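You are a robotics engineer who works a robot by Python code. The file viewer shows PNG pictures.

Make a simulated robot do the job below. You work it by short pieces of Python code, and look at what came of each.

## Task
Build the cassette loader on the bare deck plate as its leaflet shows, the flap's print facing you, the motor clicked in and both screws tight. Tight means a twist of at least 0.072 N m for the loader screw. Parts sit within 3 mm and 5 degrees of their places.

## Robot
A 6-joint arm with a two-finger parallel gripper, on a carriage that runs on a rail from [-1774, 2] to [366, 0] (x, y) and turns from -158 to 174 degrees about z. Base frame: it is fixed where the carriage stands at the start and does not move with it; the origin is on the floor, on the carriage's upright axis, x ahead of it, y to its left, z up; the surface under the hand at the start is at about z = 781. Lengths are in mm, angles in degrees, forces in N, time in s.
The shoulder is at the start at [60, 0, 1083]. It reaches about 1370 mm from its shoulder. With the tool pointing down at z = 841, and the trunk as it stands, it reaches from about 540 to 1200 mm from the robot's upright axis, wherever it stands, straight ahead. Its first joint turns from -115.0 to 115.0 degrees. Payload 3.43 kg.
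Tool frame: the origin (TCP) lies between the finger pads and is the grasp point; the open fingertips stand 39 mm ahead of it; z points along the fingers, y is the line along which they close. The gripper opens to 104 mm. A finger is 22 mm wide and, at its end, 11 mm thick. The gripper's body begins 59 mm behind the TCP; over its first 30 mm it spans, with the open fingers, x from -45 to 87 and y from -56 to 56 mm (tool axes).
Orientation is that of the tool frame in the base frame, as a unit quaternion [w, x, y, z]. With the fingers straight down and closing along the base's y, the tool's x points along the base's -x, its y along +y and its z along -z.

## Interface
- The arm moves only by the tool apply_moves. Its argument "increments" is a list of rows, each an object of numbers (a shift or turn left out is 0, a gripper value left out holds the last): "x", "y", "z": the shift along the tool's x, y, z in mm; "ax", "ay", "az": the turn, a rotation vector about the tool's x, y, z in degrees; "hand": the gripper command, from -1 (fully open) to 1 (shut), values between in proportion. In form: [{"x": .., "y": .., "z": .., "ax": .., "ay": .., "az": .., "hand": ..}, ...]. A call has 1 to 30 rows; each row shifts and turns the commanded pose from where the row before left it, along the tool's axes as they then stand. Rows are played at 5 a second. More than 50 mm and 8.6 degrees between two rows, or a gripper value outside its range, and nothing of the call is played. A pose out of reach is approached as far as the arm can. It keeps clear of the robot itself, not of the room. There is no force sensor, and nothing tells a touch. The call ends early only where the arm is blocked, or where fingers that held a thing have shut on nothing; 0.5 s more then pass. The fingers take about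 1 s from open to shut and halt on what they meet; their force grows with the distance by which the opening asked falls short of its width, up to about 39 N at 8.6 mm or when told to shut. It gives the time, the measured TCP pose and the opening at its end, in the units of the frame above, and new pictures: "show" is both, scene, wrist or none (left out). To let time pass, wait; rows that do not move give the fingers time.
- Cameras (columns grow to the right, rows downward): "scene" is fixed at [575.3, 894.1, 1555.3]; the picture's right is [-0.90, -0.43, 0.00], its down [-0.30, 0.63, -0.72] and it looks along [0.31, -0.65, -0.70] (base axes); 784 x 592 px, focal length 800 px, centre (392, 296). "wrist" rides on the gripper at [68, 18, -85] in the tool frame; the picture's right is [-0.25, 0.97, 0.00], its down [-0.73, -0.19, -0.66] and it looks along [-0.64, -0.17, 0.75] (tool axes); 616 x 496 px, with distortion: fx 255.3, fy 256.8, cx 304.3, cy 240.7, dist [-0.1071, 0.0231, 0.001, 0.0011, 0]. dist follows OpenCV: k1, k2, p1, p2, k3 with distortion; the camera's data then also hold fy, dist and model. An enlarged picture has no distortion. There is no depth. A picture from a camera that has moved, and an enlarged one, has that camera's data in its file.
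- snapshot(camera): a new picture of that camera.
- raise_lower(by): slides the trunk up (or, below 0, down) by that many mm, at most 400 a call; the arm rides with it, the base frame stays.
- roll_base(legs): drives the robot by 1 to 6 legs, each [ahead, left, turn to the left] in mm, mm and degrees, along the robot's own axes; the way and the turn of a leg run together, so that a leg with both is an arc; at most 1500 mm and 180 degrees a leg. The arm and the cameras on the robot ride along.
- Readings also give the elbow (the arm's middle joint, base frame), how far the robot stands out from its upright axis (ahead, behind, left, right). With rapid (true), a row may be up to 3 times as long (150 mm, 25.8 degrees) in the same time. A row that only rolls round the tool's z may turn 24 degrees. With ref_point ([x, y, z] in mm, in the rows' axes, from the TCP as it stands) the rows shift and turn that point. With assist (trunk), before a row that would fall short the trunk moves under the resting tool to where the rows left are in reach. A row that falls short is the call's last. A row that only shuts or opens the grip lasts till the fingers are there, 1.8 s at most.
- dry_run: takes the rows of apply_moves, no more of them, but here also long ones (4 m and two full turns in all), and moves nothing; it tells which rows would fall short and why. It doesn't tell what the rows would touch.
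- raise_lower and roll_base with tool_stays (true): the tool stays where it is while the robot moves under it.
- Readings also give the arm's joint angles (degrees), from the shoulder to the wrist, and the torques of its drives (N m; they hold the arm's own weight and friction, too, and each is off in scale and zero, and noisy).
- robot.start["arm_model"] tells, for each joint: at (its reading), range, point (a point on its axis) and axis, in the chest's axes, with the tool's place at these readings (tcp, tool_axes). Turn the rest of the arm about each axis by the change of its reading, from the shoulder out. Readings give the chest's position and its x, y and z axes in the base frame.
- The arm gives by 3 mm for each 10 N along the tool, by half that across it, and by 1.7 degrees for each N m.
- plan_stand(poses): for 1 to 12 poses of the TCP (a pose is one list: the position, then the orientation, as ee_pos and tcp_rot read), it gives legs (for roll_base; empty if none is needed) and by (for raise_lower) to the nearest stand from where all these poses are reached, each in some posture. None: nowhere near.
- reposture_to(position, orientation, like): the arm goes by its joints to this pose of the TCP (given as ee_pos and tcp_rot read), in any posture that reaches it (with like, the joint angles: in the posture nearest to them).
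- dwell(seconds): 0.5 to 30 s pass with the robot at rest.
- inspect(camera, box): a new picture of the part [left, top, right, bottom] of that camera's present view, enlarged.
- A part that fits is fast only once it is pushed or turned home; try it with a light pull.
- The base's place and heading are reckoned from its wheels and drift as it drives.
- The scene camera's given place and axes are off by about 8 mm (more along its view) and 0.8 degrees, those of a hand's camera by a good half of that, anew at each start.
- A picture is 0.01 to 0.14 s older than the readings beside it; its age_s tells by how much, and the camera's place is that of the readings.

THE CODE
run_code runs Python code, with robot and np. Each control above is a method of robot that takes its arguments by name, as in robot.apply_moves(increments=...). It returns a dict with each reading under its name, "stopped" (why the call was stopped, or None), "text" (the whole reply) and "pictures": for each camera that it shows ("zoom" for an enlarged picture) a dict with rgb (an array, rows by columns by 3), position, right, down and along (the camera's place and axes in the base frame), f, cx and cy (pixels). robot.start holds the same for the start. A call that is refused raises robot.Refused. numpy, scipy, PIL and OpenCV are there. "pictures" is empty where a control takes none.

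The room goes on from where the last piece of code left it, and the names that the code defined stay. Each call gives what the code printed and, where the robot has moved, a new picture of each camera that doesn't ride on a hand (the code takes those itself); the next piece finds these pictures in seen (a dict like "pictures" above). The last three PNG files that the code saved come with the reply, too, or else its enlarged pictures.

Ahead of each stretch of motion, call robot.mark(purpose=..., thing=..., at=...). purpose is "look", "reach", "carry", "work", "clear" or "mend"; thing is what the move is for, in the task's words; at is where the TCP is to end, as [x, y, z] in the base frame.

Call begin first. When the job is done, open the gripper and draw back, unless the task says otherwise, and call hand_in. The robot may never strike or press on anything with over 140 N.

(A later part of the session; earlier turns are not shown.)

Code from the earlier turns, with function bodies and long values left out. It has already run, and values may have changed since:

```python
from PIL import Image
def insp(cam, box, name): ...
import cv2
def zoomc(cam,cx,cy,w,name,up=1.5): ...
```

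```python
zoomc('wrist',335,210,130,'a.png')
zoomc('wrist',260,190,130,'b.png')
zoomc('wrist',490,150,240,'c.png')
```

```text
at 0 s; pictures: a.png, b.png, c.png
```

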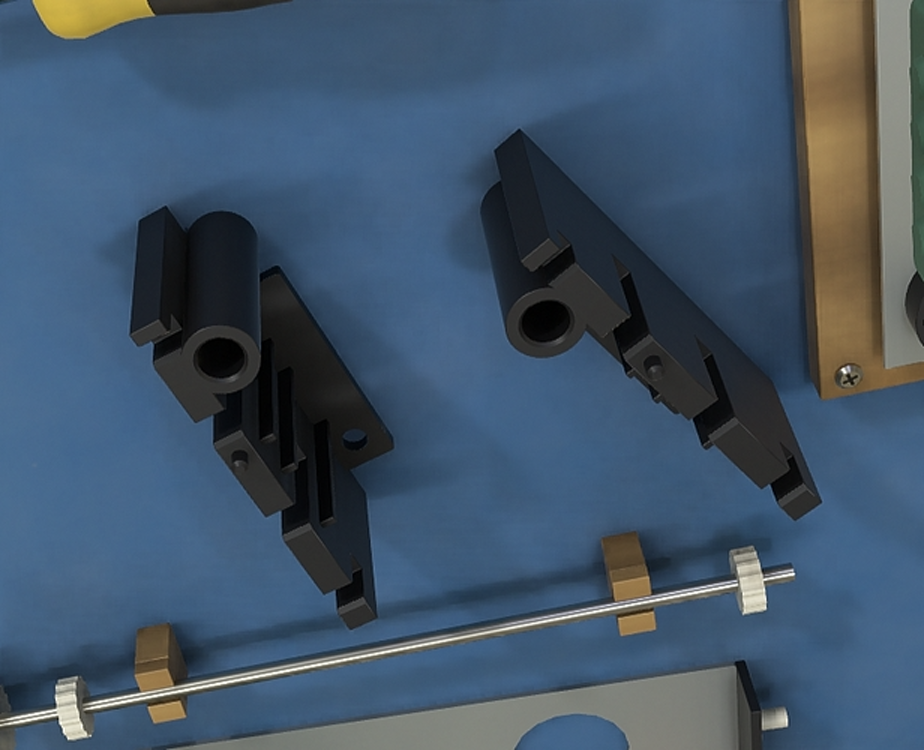

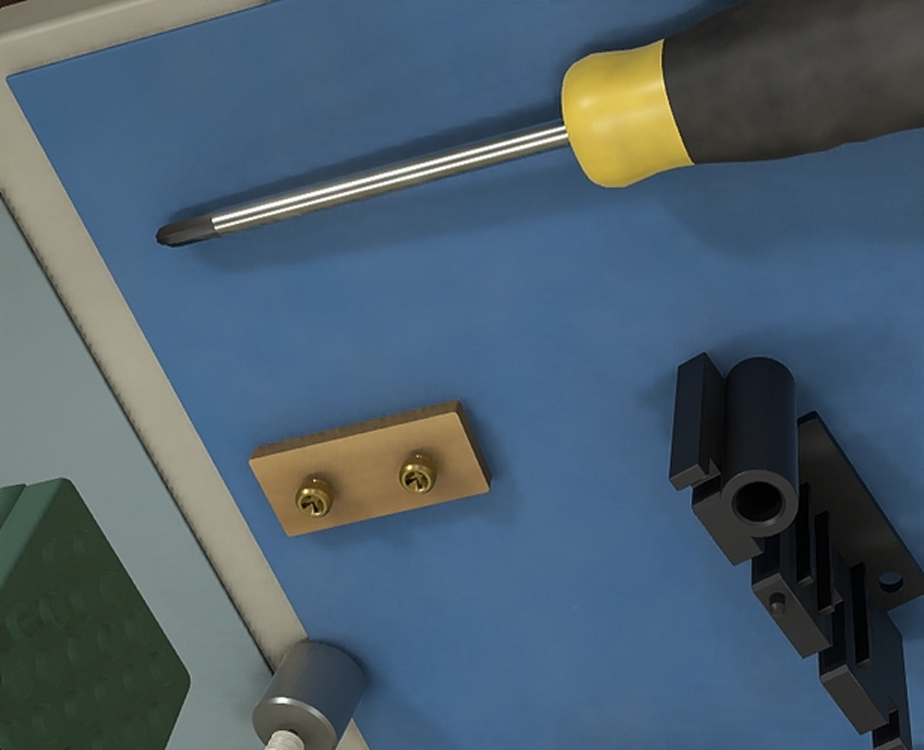

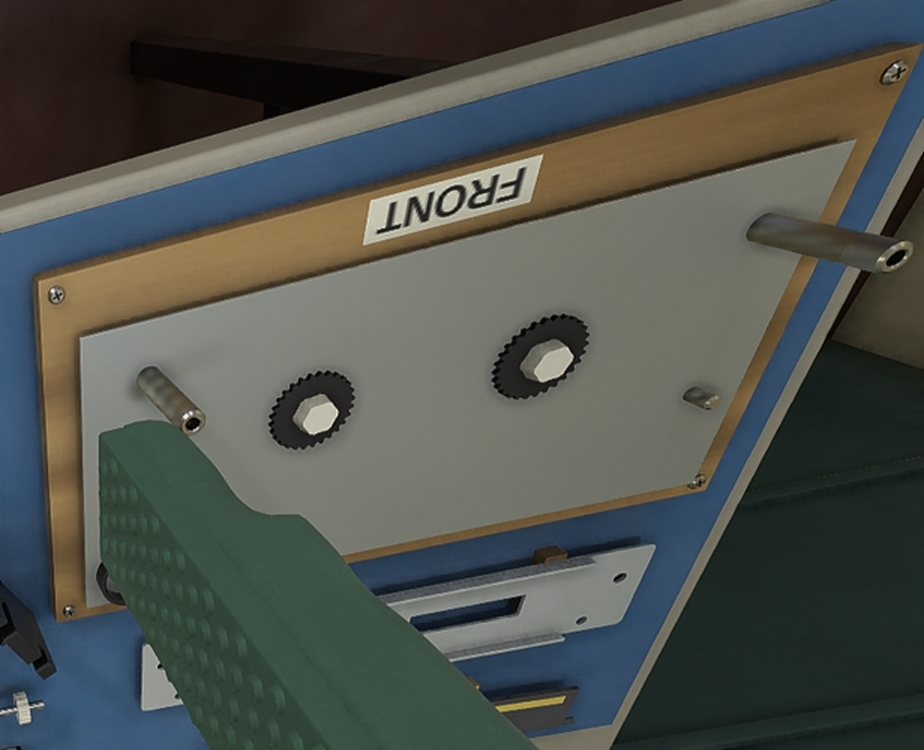

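```python
import pickle
from scipy.spatial.transform import Rotation as Rot
from scipy.optimize import least_squares
np.set_printoptions(precision=2,suppress=True,linewidth=150)
PICS={}
def q2R(q): return Rot.from_quat([q[1],q[2],q[3],q[0]]).as_matrix()
def R2q(R):
    q=Rot.from_matrix(R).as_quat(); return [q[3],q[0],q[1],q[2]]
STATE={'r':robot.start,'k':0}
def shot(cam,cx=None,cy=None,w=None,name=None,pid=None,up=1.5):
    if cx is None:
        r=robot.snapshot(camera=cam); p=dict(r['pictures'][cam])
    else:
        W,H=(784,592) if cam=='scene' else (616,496)
        h=w*H/W
        cx=min(max(cx,w/2),W-w/2); cy=min(max(cy,h/2),H-h/2)
        r=robot.inspect(camera=cam,box=[cx-w/2,cy-h/2,cx+w/2,cy+h/2]); p=dict(r['pictures']['zoom'])
    p['cam']=cam; p['k']=STATE['k']; p['up']=up
    p['ee']=np.array(STATE['r']['ee_pos']); p['q']=np.array(STATE['r']['tcp_rot']); p['gap']=STATE['r']['finger_gap']
    if pid: PICS[pid]=p
    if name:
        Image.fromarray(cv2.resize(p['rgb'],None,fx=up,fy=up,interpolation=cv2.INTER_CUBIC)).save(name)
    p['_r']={k:v for k,v in r.items() if k!='pictures'}
    return p
p=shot('wrist',335,210,130,pid='w0a'); print({k:v for k,v in p.items() if k!='rgb'},p['rgb'].shape)
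p=shot('wrist',260,190,130,pid='w0b');p=shot('wrist',490,150,240,pid='w0c'); print({k:v for k,v in p.items() if k!='rgb'},p['rgb'].shape)
p=shot('scene',415,315,140,pid='s0a'); print({k:v for k,v in p.items() if k!='rgb'},p['rgb'].shape)
shot('scene',480,250,130,pid='s0b');shot('scene',335,280,180,pid='s0c');shot('scene',410,410,150,pid='s0d');shot('scene',300,535,150,pid='s0e');shot('scene',215,455,260,pid='s0f')
shot('scene',pid='s0');shot('wrist',pid='w0')
print(robot.start['tcp_rot'],robot.start['ee_pos'])
```

```text
{'position': array([ 609.2,  225.6, 1175.1]), 'right': array([0.25, 0.97, 0.  ]), 'down': array([ 0.73, -0.19,  0.66]), 'along': array([ 0.64, -0.17, -0.75]), 'f': 1183.2, 'cx': 161.1, 'cy': 396.3, 'age_s': 0.053, 'cam': 'wrist', 'k': 0, 'up': 1.5, 'ee': array([ 679.8,  209.3, 1089. ]), 'q': array([0., 0., 1., 0.]), 'gap': 104.1, '_r': {'stopped': None, 'text': '4.63 times; it has an f, cx and cy of its own', '4.63 times; it has an f, cx and cy of its own': ''}} (500, 616, 3)
{'position': array([ 609.2,  225.6, 1175.1]), 'right': array([0.25, 0.97, 0.  ]), 'down': array([ 0.73, -0.19,  0.66]), 'along': array([ 0.64, -0.17, -0.75]), 'f': 559.6, 'cx': -145.0, 'cy': 476.7, 'age_s': 0.053, 'cam': 'wrist', 'k': 0, 'up': 1.5, 'ee': array([ 679.8,  209.3, 1089. ]), 'q': array([0., 0., 1., 0.]), 'gap': 104.1, '_r': {'stopped': None, 'text': '2.19 times; it has an f, cx and cy of its own', '2.19 times; it has an f, cx and cy of its own': ''}} (500, 616, 3)
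{'position': array([ 575.3,  894.1, 1555.3]), 'right': array([-0.9 , -0.43,  0.  ]), 'down': array([-0.3 ,  0.63, -0.72]), 'along': array([ 0.31, -0.65, -0.7 ]), 'f': 4478.4, 'cx': 263.3, 'cy': 189.7, 'age_s': 0.03, 'cam': 'scene', 'k': 0, 'up': 1.5, 'ee': array([ 679.8,  209.3, 1089. ]), 'q': array([0., 0., 1., 0.]), 'gap': 104.1, '_r': {'stopped': None, 'text': '5.60 times; it has an f, cx and cy of its own', '5.60 times; it has an f, cx and cy of its own': ''}} (592, 784, 3)
[0.0, 0.0, 1.0, 0.0] [679.8, 209.3, 1089.0]
at 0 s; pictures: 029_zoom.png, 030_zoom.png, 031_zoom.png
```

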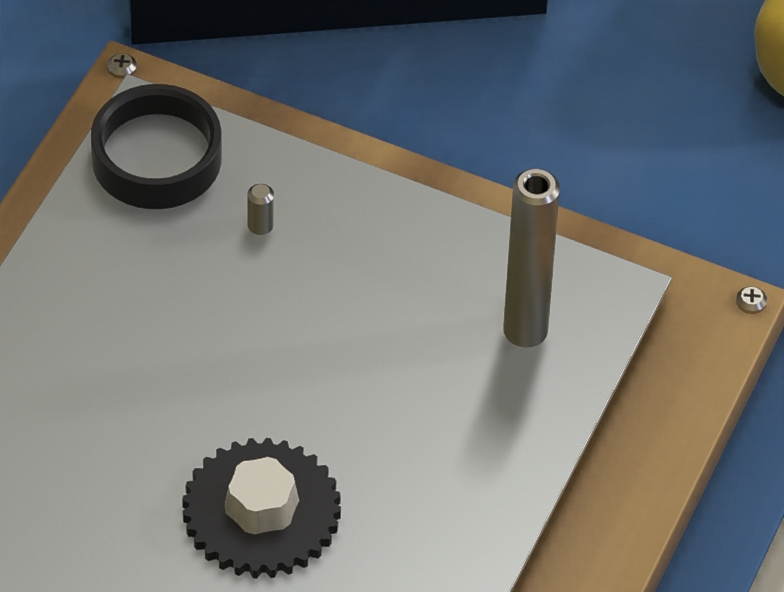

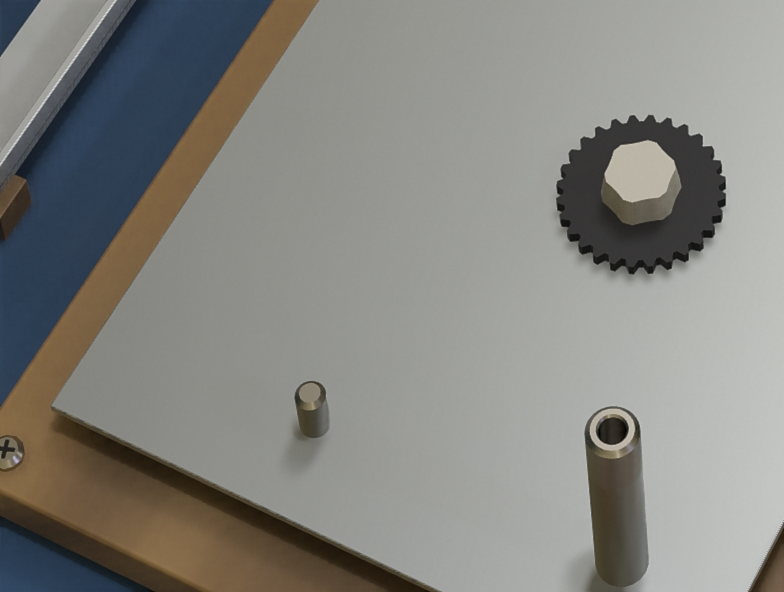

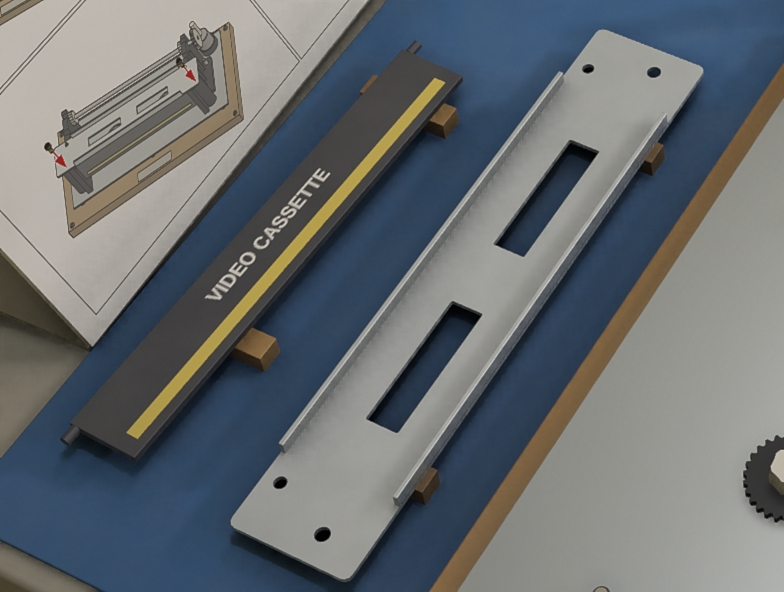

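```python
OBS=[]   # (pid,name,u,v,sigma_px) in raw picture px
def ob(pid,d,sig=1.5,up=None):
    global OBS
    up=up or PICS[pid]['up']
    for n,(u,v) in d.items():
        OBS=[o for o in OBS if not(o[0]==pid and o[1]==n)]
        OBS.append((pid,n,(u+0.5)/up,(v+0.5)/up,sig/up))
CAL={'scene':np.zeros(6),'wrist':np.zeros(6)}; PN={}; PTS={}
def orth(M):
    U,S,Vt=np.linalg.svd(M); return U@Vt
def campose(p,cal=None,pn=None):
    cal=cal or CAL; pn=PN if pn is None else pn
    if '_R' not in p: p['_R']=orth(np.array([p['right'],p['down'],p['along']]).T)
    R=p['_R']; t=np.array(p['position'],float); c=cal[p['cam']]
    t=t+R@c[:3]; R=R@Rot.from_rotvec(np.radians(c[3:6])).as_matrix()
    if p['cam']=='wrist' and p['k'] in pn:
        n=pn[p['k']]; D=Rot.from_rotvec(np.radians(n[3:])).as_matrix()
        t=p['ee']+n[:3]+D@(t-p['ee']); R=D@R
    return R,t
def P_(p): return PICS[p] if isinstance(p,str) else p
def proj(p,X,up=None,cal=None,pn=None):
    p=P_(p); R,t=campose(p,cal,pn); Y=(np.atleast_2d(X)-t)@R
    x=Y[:,0]/Y[:,2]; y=Y[:,1]/Y[:,2]
    if 'dist' in p:
        k1,k2,p1,p2,k3=p['dist']; r2=x*x+y*y; s=1+k1*r2+k2*r2*r2+k3*r2**3
        x,y=x*s+2*p1*x*y+p2*(r2+2*x*x), y*s+p1*(r2+2*y*y)+2*p2*x*y
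    uv=np.c_[p['f']*x+p['cx'],p.get('fy',p['f'])*y+p['cy']]
    if up: uv=uv*up-0.5
    return uv[0] if np.ndim(X)==1 else uv
def ray(p,u,v,up=None):
    p=P_(p); up=up or p['up']; u=(u+.5)/up; v=(v+.5)/up
    R,t=campose(p)
    if 'dist' in p:
        K=np.array([[p['f'],0,p['cx']],[0,p['fy'],p['cy']],[0,0,1]])
        x,y=cv2.undistortPointsIter(np.array([[[u,v]]],float),K,np.array(p['dist']),None,None,(3,100,1e-9))[0,0]
    else: x,y=(u-p['cx'])/p['f'],(v-p['cy'])/p['f']
    d=R@np.array([x,y,1]); return t,d/np.linalg.norm(d)
def onz(p,u,v,z,up=None):
    t,d=ray(p,u,v,up); return t+d*(z-t[2])/d[2]
def onplane(p,u,v,X0,n,up=None):
    t,d=ray(p,u,v,up); n=np.array(n,float); return t+d*((np.array(X0)-t)@n)/(d@n)
def tri(rays):
    A=np.zeros((3,3));b=np.zeros(3)
    for t,d in rays:
        M=np.eye(3)-np.outer(d,d);A+=M;b+=M@t
    X=np.linalg.solve(A,b)
    return X,[float(np.linalg.norm(np.cross(X-t,d))) for t,d in rays]
CONS=[]  # functions of point dict -> residual list
PSIG=[0.15,0.03]
def ba(verbose=True):
    global CAL,PN,PTS
    from collections import defaultdict
    by=defaultdict(list)
    for o in OBS: by[o[1]].append(o)
    names=[n for n,l in by.items() if len({(PICS[o[0]]['cam'],PICS[o[0]]['k'] if PICS[o[0]]['cam']=='wrist' else 0) for o in l})>1]
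    X0=np.array([tri([ray(o[0],o[2]-.5,o[3]-.5,1) for o in by[n]])[0] for n in names])
    ks=sorted({PICS[o[0]]['k'] for n in names for o in by[n] if PICS[o[0]]['cam']=='wrist'})
    idx={n:i for i,n in enumerate(names)}
    bp=defaultdict(list)
    for n in names:
        for o in by[n]: bp[o[0]].append(o)
    G={pid:(np.array([idx[o[1]] for o in l]),np.array([[o[2],o[3]] for o in l]),np.array([o[4] for o in l])) for pid,l in bp.items()}
    def un(x):
        return {'scene':x[:6],'wrist':x[6:12]},{k:x[12+6*i:18+6*i] for i,k in enumerate(ks)},x[12+6*len(ks):].reshape(-1,3)
    def f(x):
        cal,pn,X=un(x); r=[]
        for pid,(ii,uv,s) in G.items(): r.append(((proj(pid,X[ii],None,cal,pn)-uv)/s[:,None]).ravel())
        r.append(cal['scene']/np.array([6,6,12,.6,.6,.6])); r.append(cal['wrist']/np.array([3,3,5,.35,.35,.35]))
        for k in ks: r.append(pn[k]/np.repeat(PSIG,3))
        D={n:X[i] for n,i in idx.items()}
        for c in CONS: r.append(np.ravel(c(D,cal)))
        return np.concatenate(r)
    x0=np.r_[CAL['scene'],CAL['wrist'],np.ravel([PN.get(k,np.zeros(6)) for k in ks]),X0.ravel()]
    s=least_squares(f,x0,loss='soft_l1',f_scale=2.5)
    CAL,PN,X=un(s.x); PTS={n:X[i] for n,i in idx.items()}
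    sd=np.sqrt(np.diag(np.linalg.pinv(s.jac.T@s.jac))); sc,sp,sX=un(sd)
    print('cost',round(s.cost,1),'dof',len(s.fun)-len(x0)); print('scene',CAL['scene'],sc['scene']); print('wrist',CAL['wrist'],sc['wrist'])
    for pid,l in bp.items():
        for o in l:
            e=(proj(pid,PTS[o[1]])-o[2:4])/o[4]
            if np.linalg.norm(e)>2.8: print('  outlier',pid,o[1],e)
    if verbose:
        for n in names:
            if verbose is True or any(n.startswith(v) for v in verbose): print(n,PTS[n],sX[idx[n]])
ob('s0a',dict(wL_tube=(927,213),wL_pin=(777,129),wL_hole=(500,383),wR_tube=(691,495),wR_pin=(532,535),wR_bf=(794,787),wR_br=(128,836),bsRR=(112,863),wL_foot=(445,413)))
ob('w0a',dict(wL_tube=(220,357),wL_pin=(239,462),wL_hole=(355,439),wR_tube=(546,322),wR_pin=(654,366),wR_bf=(520,129),wR_br=(775,382),bsRR=(850,377),wL_foot=(394,449)))
ob('s0b',dict(sc1=(651,507),sc2=(588,615),blk1=(610,472),blk2=(748,514),blk3=(625,732),blk4=(481,686)),2.5)
ob('w0b',dict(sc1=(312,503),sc2=(417,479),blk1=(288,536),blk2=(249,460),blk3=(459,410),blk4=(491,491)),2)
ob('s0d',dict(postR=(805,274),plFR=(1007,417),bsFR=(1128,443),reelR=(392,725),bsRR=(182,92)))
ob('s0e',dict(postL=(919,644),pinL=(465,588),reelL=(961,256),bsRL=(10,673)))
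ob('s0f',dict(tpLF=(483,801),tpLR=(420,723)))
ob('w0c',dict(postR=(192,424),plFR=(80,337),bsFR=(57,296),reelR=(319,417),bsRR=(69,611),postL=(896,257),pinL=(713,402),reelL=(553,362),bsRL=(699,482),tpLF=(620,577),tpLR=(582,621)))
CONS=[lambda D,c:[(D['postL'][2]-D['postR'][2])/.1,(D['reelL'][2]-D['reelR'][2])/.1,(D['bsRR'][2]-D['bsFR'][2])/.1,(D['bsRR'][2]-D['bsRL'][2])/.1,(D['wR_bf'][2]-D['wR_br'][2])/.1,(D['wL_tube'][2]-D['wR_tube'][2])/.1]]
ba()
```

```text
cost 11.6 dof 35
scene [-0.1   0.14  0.28  0.22  0.5  -0.07] [ 4.74  4.35 10.62  0.22  0.28  0.25]
wrist [-0.03  0.02 -0.1   0.58  0.05 -0.1 ] [2.96 2.79 4.55 0.24 0.23 0.23]
wL_tube [820.97 165.67 834.37] [5.26 3.75 6.85]
wL_pin [847.74 162.95 838.95] [5.57 3.83 6.89]
wL_hole [884.47 185.41 787.13] [6.06 3.77 7.61]
wR_tube [829.93 238.26 834.38] [5.25 3.35 6.85]
wR_pin [846.05 259.9  838.46] [5.36 3.3  6.71]
wR_bf [808.75 242.22 783.41] [5.11 3.33 7.48]
wR_br [896.43 295.66 783.44] [6.02 3.43 7.48]
bsRR [890.5  311.84 796.66] [5.88 3.43 7.22]
wL_foot [889.95 195.   786.75] [6.1  3.72 7.6 ]
sc1 [816.92  47.86 795.89] [5.73 5.38 8.07]
sc2 [816.72  76.83 796.37] [5.62 4.92 7.9 ]
blk1 [828.5   34.13 788.44] [5.92 5.62 8.27]
blk2 [804.73  34.29 788.42] [5.67 5.64 8.3 ]
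blk3 [804.28  91.96 789.15] [5.45 4.7  7.94]
blk4 [828.61  91.27 788.78] [5.71 4.72 7.94]
postR [770.36 347.97 853.84] [4.52 3.27 6.4 ]
plFR [746.29 320.01 801.88] [4.45 3.19 7.1 ]
bsFR [729.08 312.7  796.66] [4.33 3.15 7.22]
reelR [802.79 417.51 812.4 ] [4.84 3.72 6.92]
postL [770.34 578.59 853.84] [4.5  5.21 6.4 ]
pinL [837.06 578.86 814.27] [5.19 5.36 6.95]
reelL [802.58 508.49 812.4 ] [4.82 4.53 6.92]
bsRL [890.18 606.74 796.65] [5.83 5.8  7.22]
tpLF [942.84 592.63 793.51] [6.46 5.76 7.31]
tpLR [967.95 582.41 793.92] [6.78 5.7  7.32]
at 0 s; pictures: none, as the robot has not moved
```

```python
shot('scene',625,130,300,'a.png','s0g');shot('scene',585,185,140,'b.png','s0h');shot('wrist',308,250,520,'c.png','w0d',up=2)
```

```text
at 0 s; pictures: a.png, b.png, c.png
```

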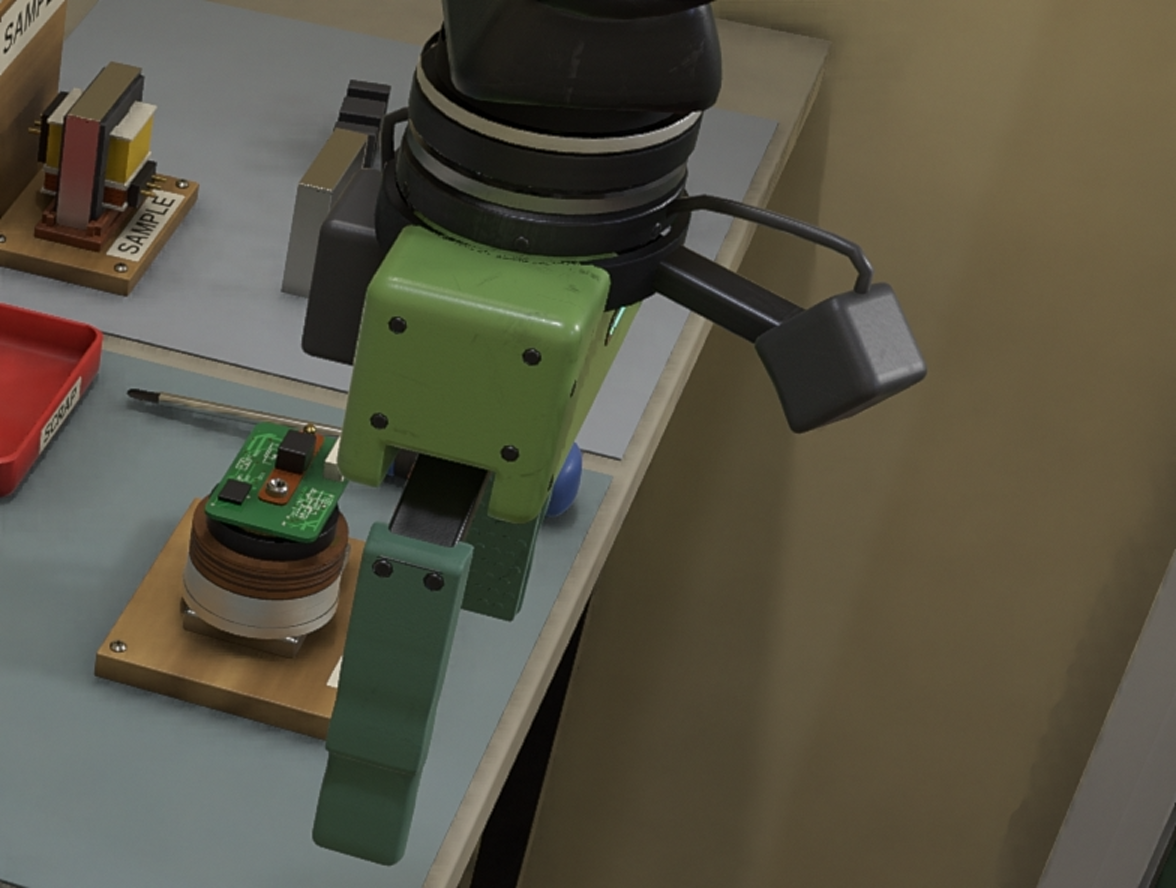

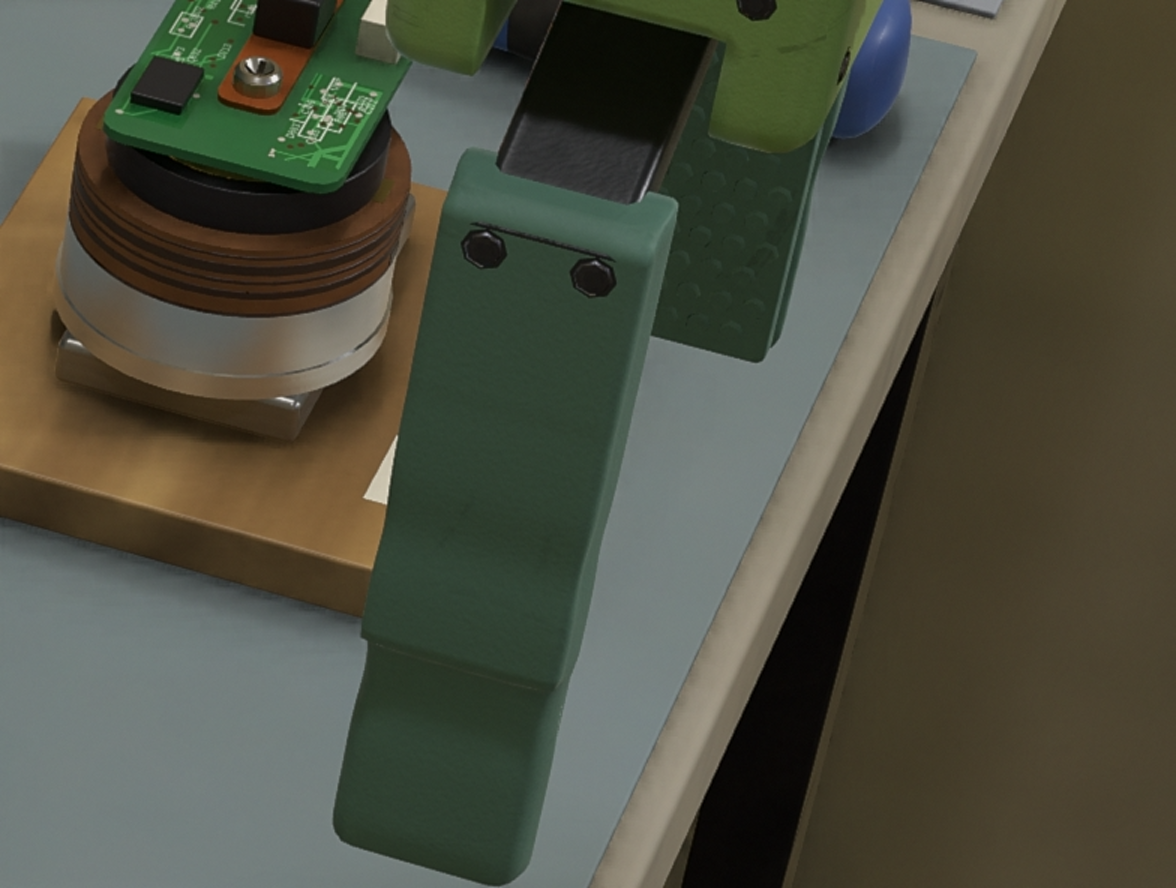

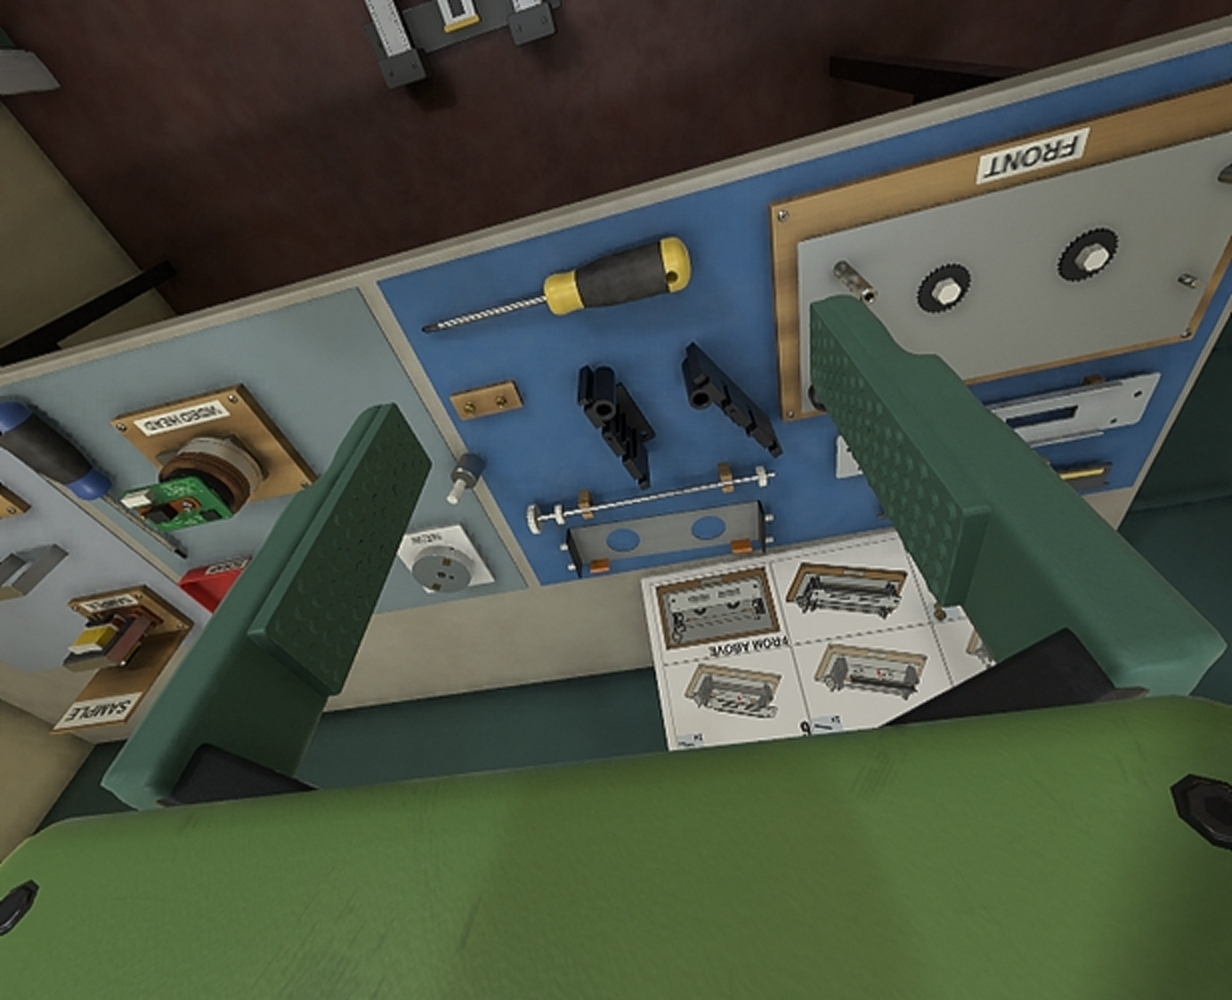

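```python
def tool(p): p=P_(p); return q2R(p['q']),p['ee']
def intool(p,X): R,t=tool(p); return (np.array(X)-t)@R
def fromtool(p,X): R,t=tool(p); return np.array(X)@R.T+t
for uv in [(395,404),(432,463),(340,693),(264,632)]:
    print('padL',intool('w0d',onplane('w0d',*uv,[0,209.3-52,0],[0,1,0])))
for uv in [(811,303),(812,385),(948,606),(966,510)]:
    print('padR',intool('w0d',onplane('w0d',*uv,[0,209.3+52,0],[0,1,0])))
print('scene pad corner',intool('s0h',onplane('s0h',763,362,[0,209.3-52,0],[0,1,0])))
for uv in [(852,296),(895,343),(912,355),(937,355),(1010,432),(1228,642)]:
    print('finger back',intool('w0d',onplane('w0d',*uv,[679.8-11,0,0],[1,0,0])))
Z0=783.4
# right wall profile on its inner face
a=PTS['wR_bf'];b=PTS['wR_br'];ux=(b-a)/np.linalg.norm(b-a);uy=np.cross([0,0,1],ux)
print('len',np.linalg.norm(b-a),np.degrees(np.arctan2(ux[1],ux[0])))
L=lambda X:np.array([(X-a)@ux,(X-a)@uy,X[2]-Z0])
for uv in [(810,556),(785,557),(778,599),(746,601),(746,570),(742,561),(622,567),(617,575),(613,696),(568,699),(571,580),(566,573),(407,583),(402,592),(401,712),(356,715),(354,595),(350,589),(211,598),(206,607),(208,655),(170,658),(167,610),(162,602),(118,604)]:
    print(uv,L(onplane('s0a',*uv,a,uy)))
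print('tube',L(PTS['wR_tube']),'pin',L(PTS['wR_pin']),'thick',L(onz('s0a',118,566,Z0+52)),L(onz('s0a',804,518,Z0+52)))
print('tube od',L(onz('s0a',631,497,834.4)),L(onz('s0a',751,495,834.4)),'id',L(onz('s0a',656,497,833.5)),L(onz('s0a',727,497,833.5)), 'chamf',L(onz('s0a',649,495,834.4)),L(onz('s0a',733,495,834.4)))
print('hole d',np.linalg.norm(onz('s0a',479,383,787)-onz('s0a',521,384,787)))
print('tube-hole',np.linalg.norm((PTS['wL_tube']-PTS['wL_hole'])[:2]))
print('post d',np.linalg.norm(onz('s0d',770,282,852)-onz('s0d',840,284,852)),'pin d',np.linalg.norm(onz('s0d',371,293,813)-onz('s0d',411,293,813)), 'pinR',onz('s0d',391,287,814.27))
for z in (810,812,814): print('ring',onz('s0d',234,202,z),np.linalg.norm(onz('s0d',137,204,z)-onz('s0d',332,201,z)))
print('ring floor',onz('s0d',235,171,801.9),onz('s0d',235,313,801.9))
print('motor',onz('s0b',355,364,Z0+1),np.linalg.norm(onz('s0b',282,355,Z0+2)-onz('s0b',427,368,Z0+2)))
shot('wrist',325,262,150,'a.png','w0e',up=2);shot('wrist',280,155,150,'b.png','w0f',up=2);shot('scene',505,322,160,'c.png','s0i')
```

```text
padL [ 16.33 -52.    24.23]
padL [ -3.02 -52.    24.6 ]
padL [ -3.5  -52.   -39.65]
padL [ 16.42 -52.   -40.05]
padR [ 7.31 52.   43.6 ]
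padR [-16.94  52.    43.67]
padR [-13.29  52.   -33.38]
padR [  7.94  52.   -32.05]
scene pad corner [ 13.8 -52.   33.5]
finger back [11.   58.74 34.65]
finger back [11.   58.8  10.54]
finger back [11.   59.71  5.06]
finger back [11.   63.33  3.29]
finger back [ 11.    62.84 -21.1 ]
finger back [ 11.    63.56 -56.94]
len 102.68483808777684 31.36094497699141
(810, 556) [ 0.1   0.   51.04]
(785, 557) [ 3.86  0.   51.22]
(778, 599) [ 4.48 -0.   42.23]
(746, 601) [ 9.31  0.   42.3 ]
(746, 570) [ 9.61 -0.   49.04]
(742, 561) [10.29 -0.   51.04]
(622, 567) [28.25 -0.   51.64]
(617, 575) [28.95 -0.   50.  ]
(613, 696) [28.75 -0.   23.51]
(568, 699) [35.59 -0.   23.59]
(571, 580) [35.81  0.   49.65]
(566, 573) [36.59 -0.   51.24]
(407, 583) [60.25  0.   51.59]
(402, 592) [60.97 -0.   49.74]
(401, 712) [60.92 -0.   23.48]
(356, 715) [67.72 -0.   23.56]
(354, 595) [68.1   0.   49.85]
(350, 589) [68.7  0.  51.2]
(211, 598) [89.27  0.   51.46]
(206, 607) [90.03 -0.   49.61]
(208, 655) [89.86 -0.   39.2 ]
(170, 658) [95.52 -0.   39.16]
(167, 610) [95.8  -0.   49.58]
(162, 602) [96.51  0.   51.37]
(118, 604) [102.99  -0.    51.63]
tube [ 16.04 -14.4   50.98] pin [41.06 -4.32 55.06] thick [102.41  -7.34  52.  ] [-0.   -6.94 52.  ]
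tube od [ 24.92 -14.81  51.  ] [  6.98 -13.42  51.  ] id [ 21.04 -15.3   50.1 ] [ 10.46 -14.23  50.1 ] chamf [ 22.18 -14.95  51.  ] [  9.66 -13.69  51.  ]
hole d 6.812867649144024
tube-hole 66.48787103427395
post d 10.07463576228662 pin d 6.066573822342206 pinR [836.95 346.59 814.27]
ring [867.58 338.69 810.  ] 30.076109509381677
ring [866.8  340.19 812.  ] 29.995368168660644
ring [866.01 341.68 814.  ] 29.914626827939717
ring floor [873.45 326.94 801.9 ] [860.7  352.39 801.9 ]
motor [877.31  22.44 784.4 ] 23.969734077316975
at 0 s; pictures: a.png, b.png, c.png
```

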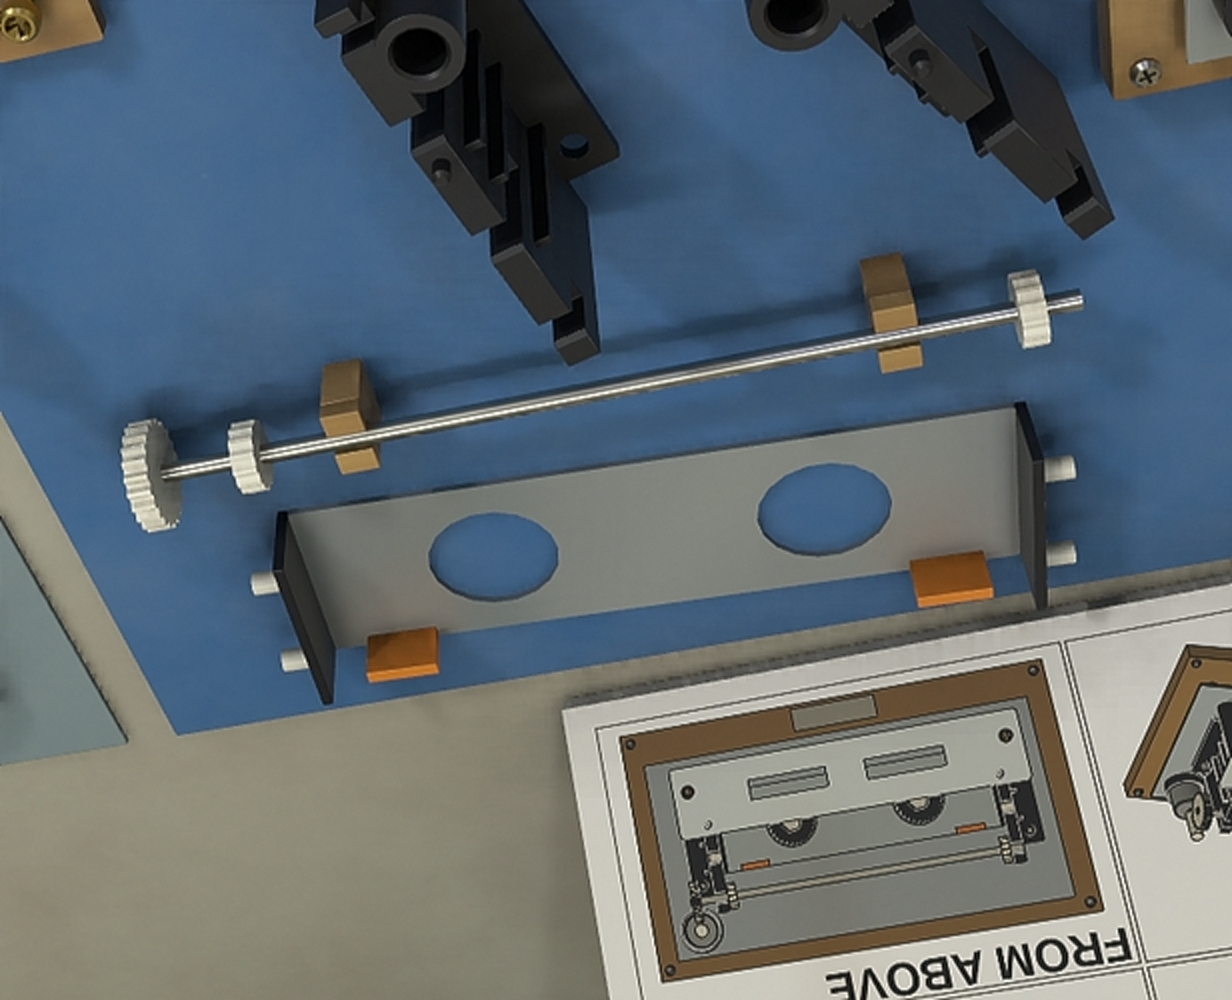

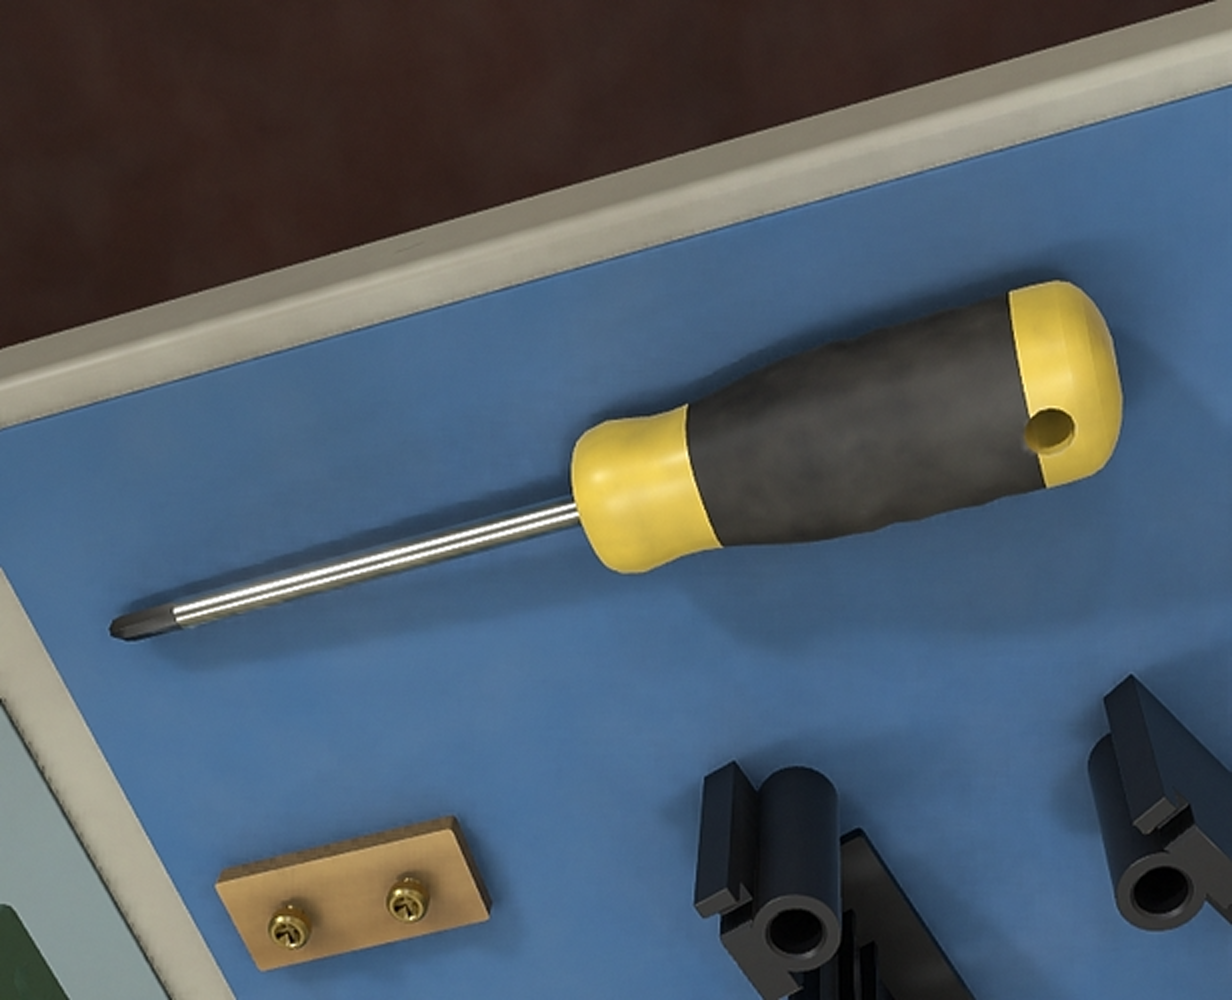

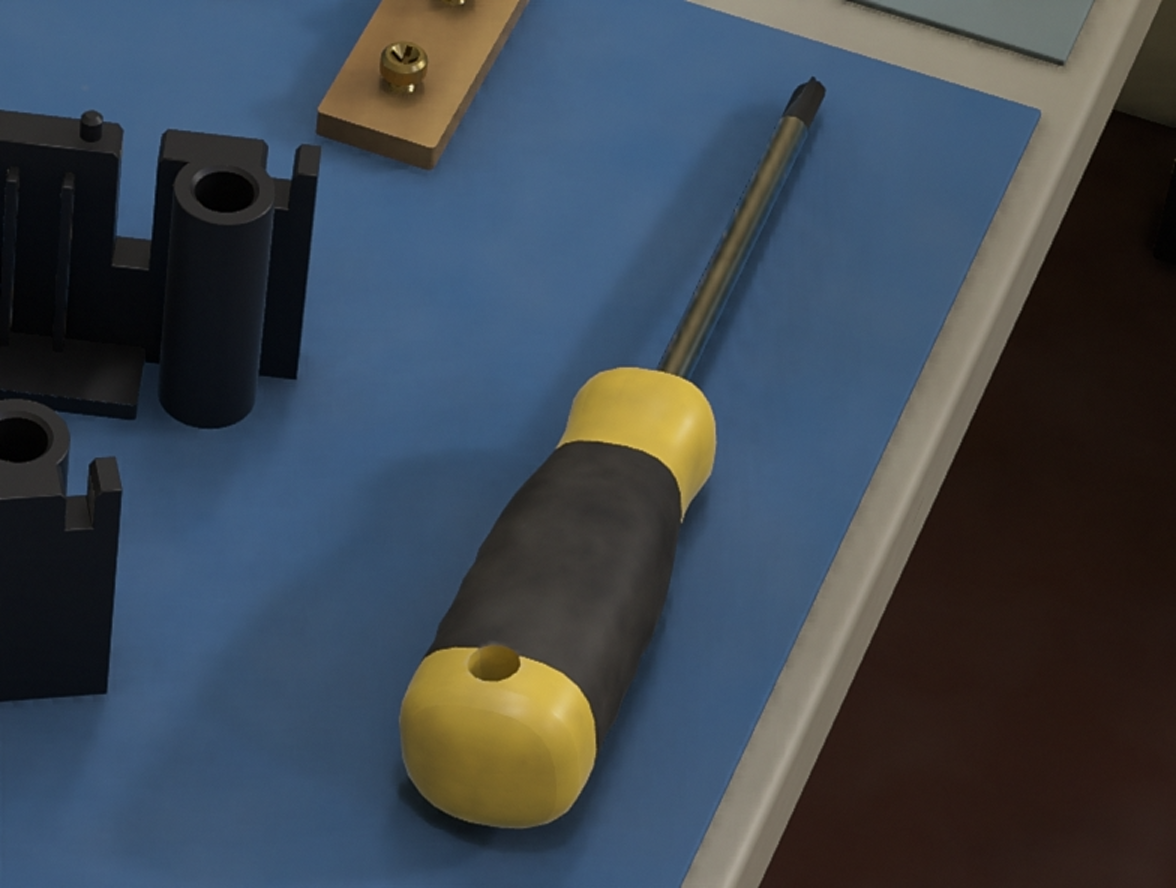

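```python
shot('wrist',185,275,190,'a.png','w0g',up=2);shot('wrist',440,228,200,'b.png','w0h',up=2)
```

```text
at 0 s; pictures: a.png, b.png
```

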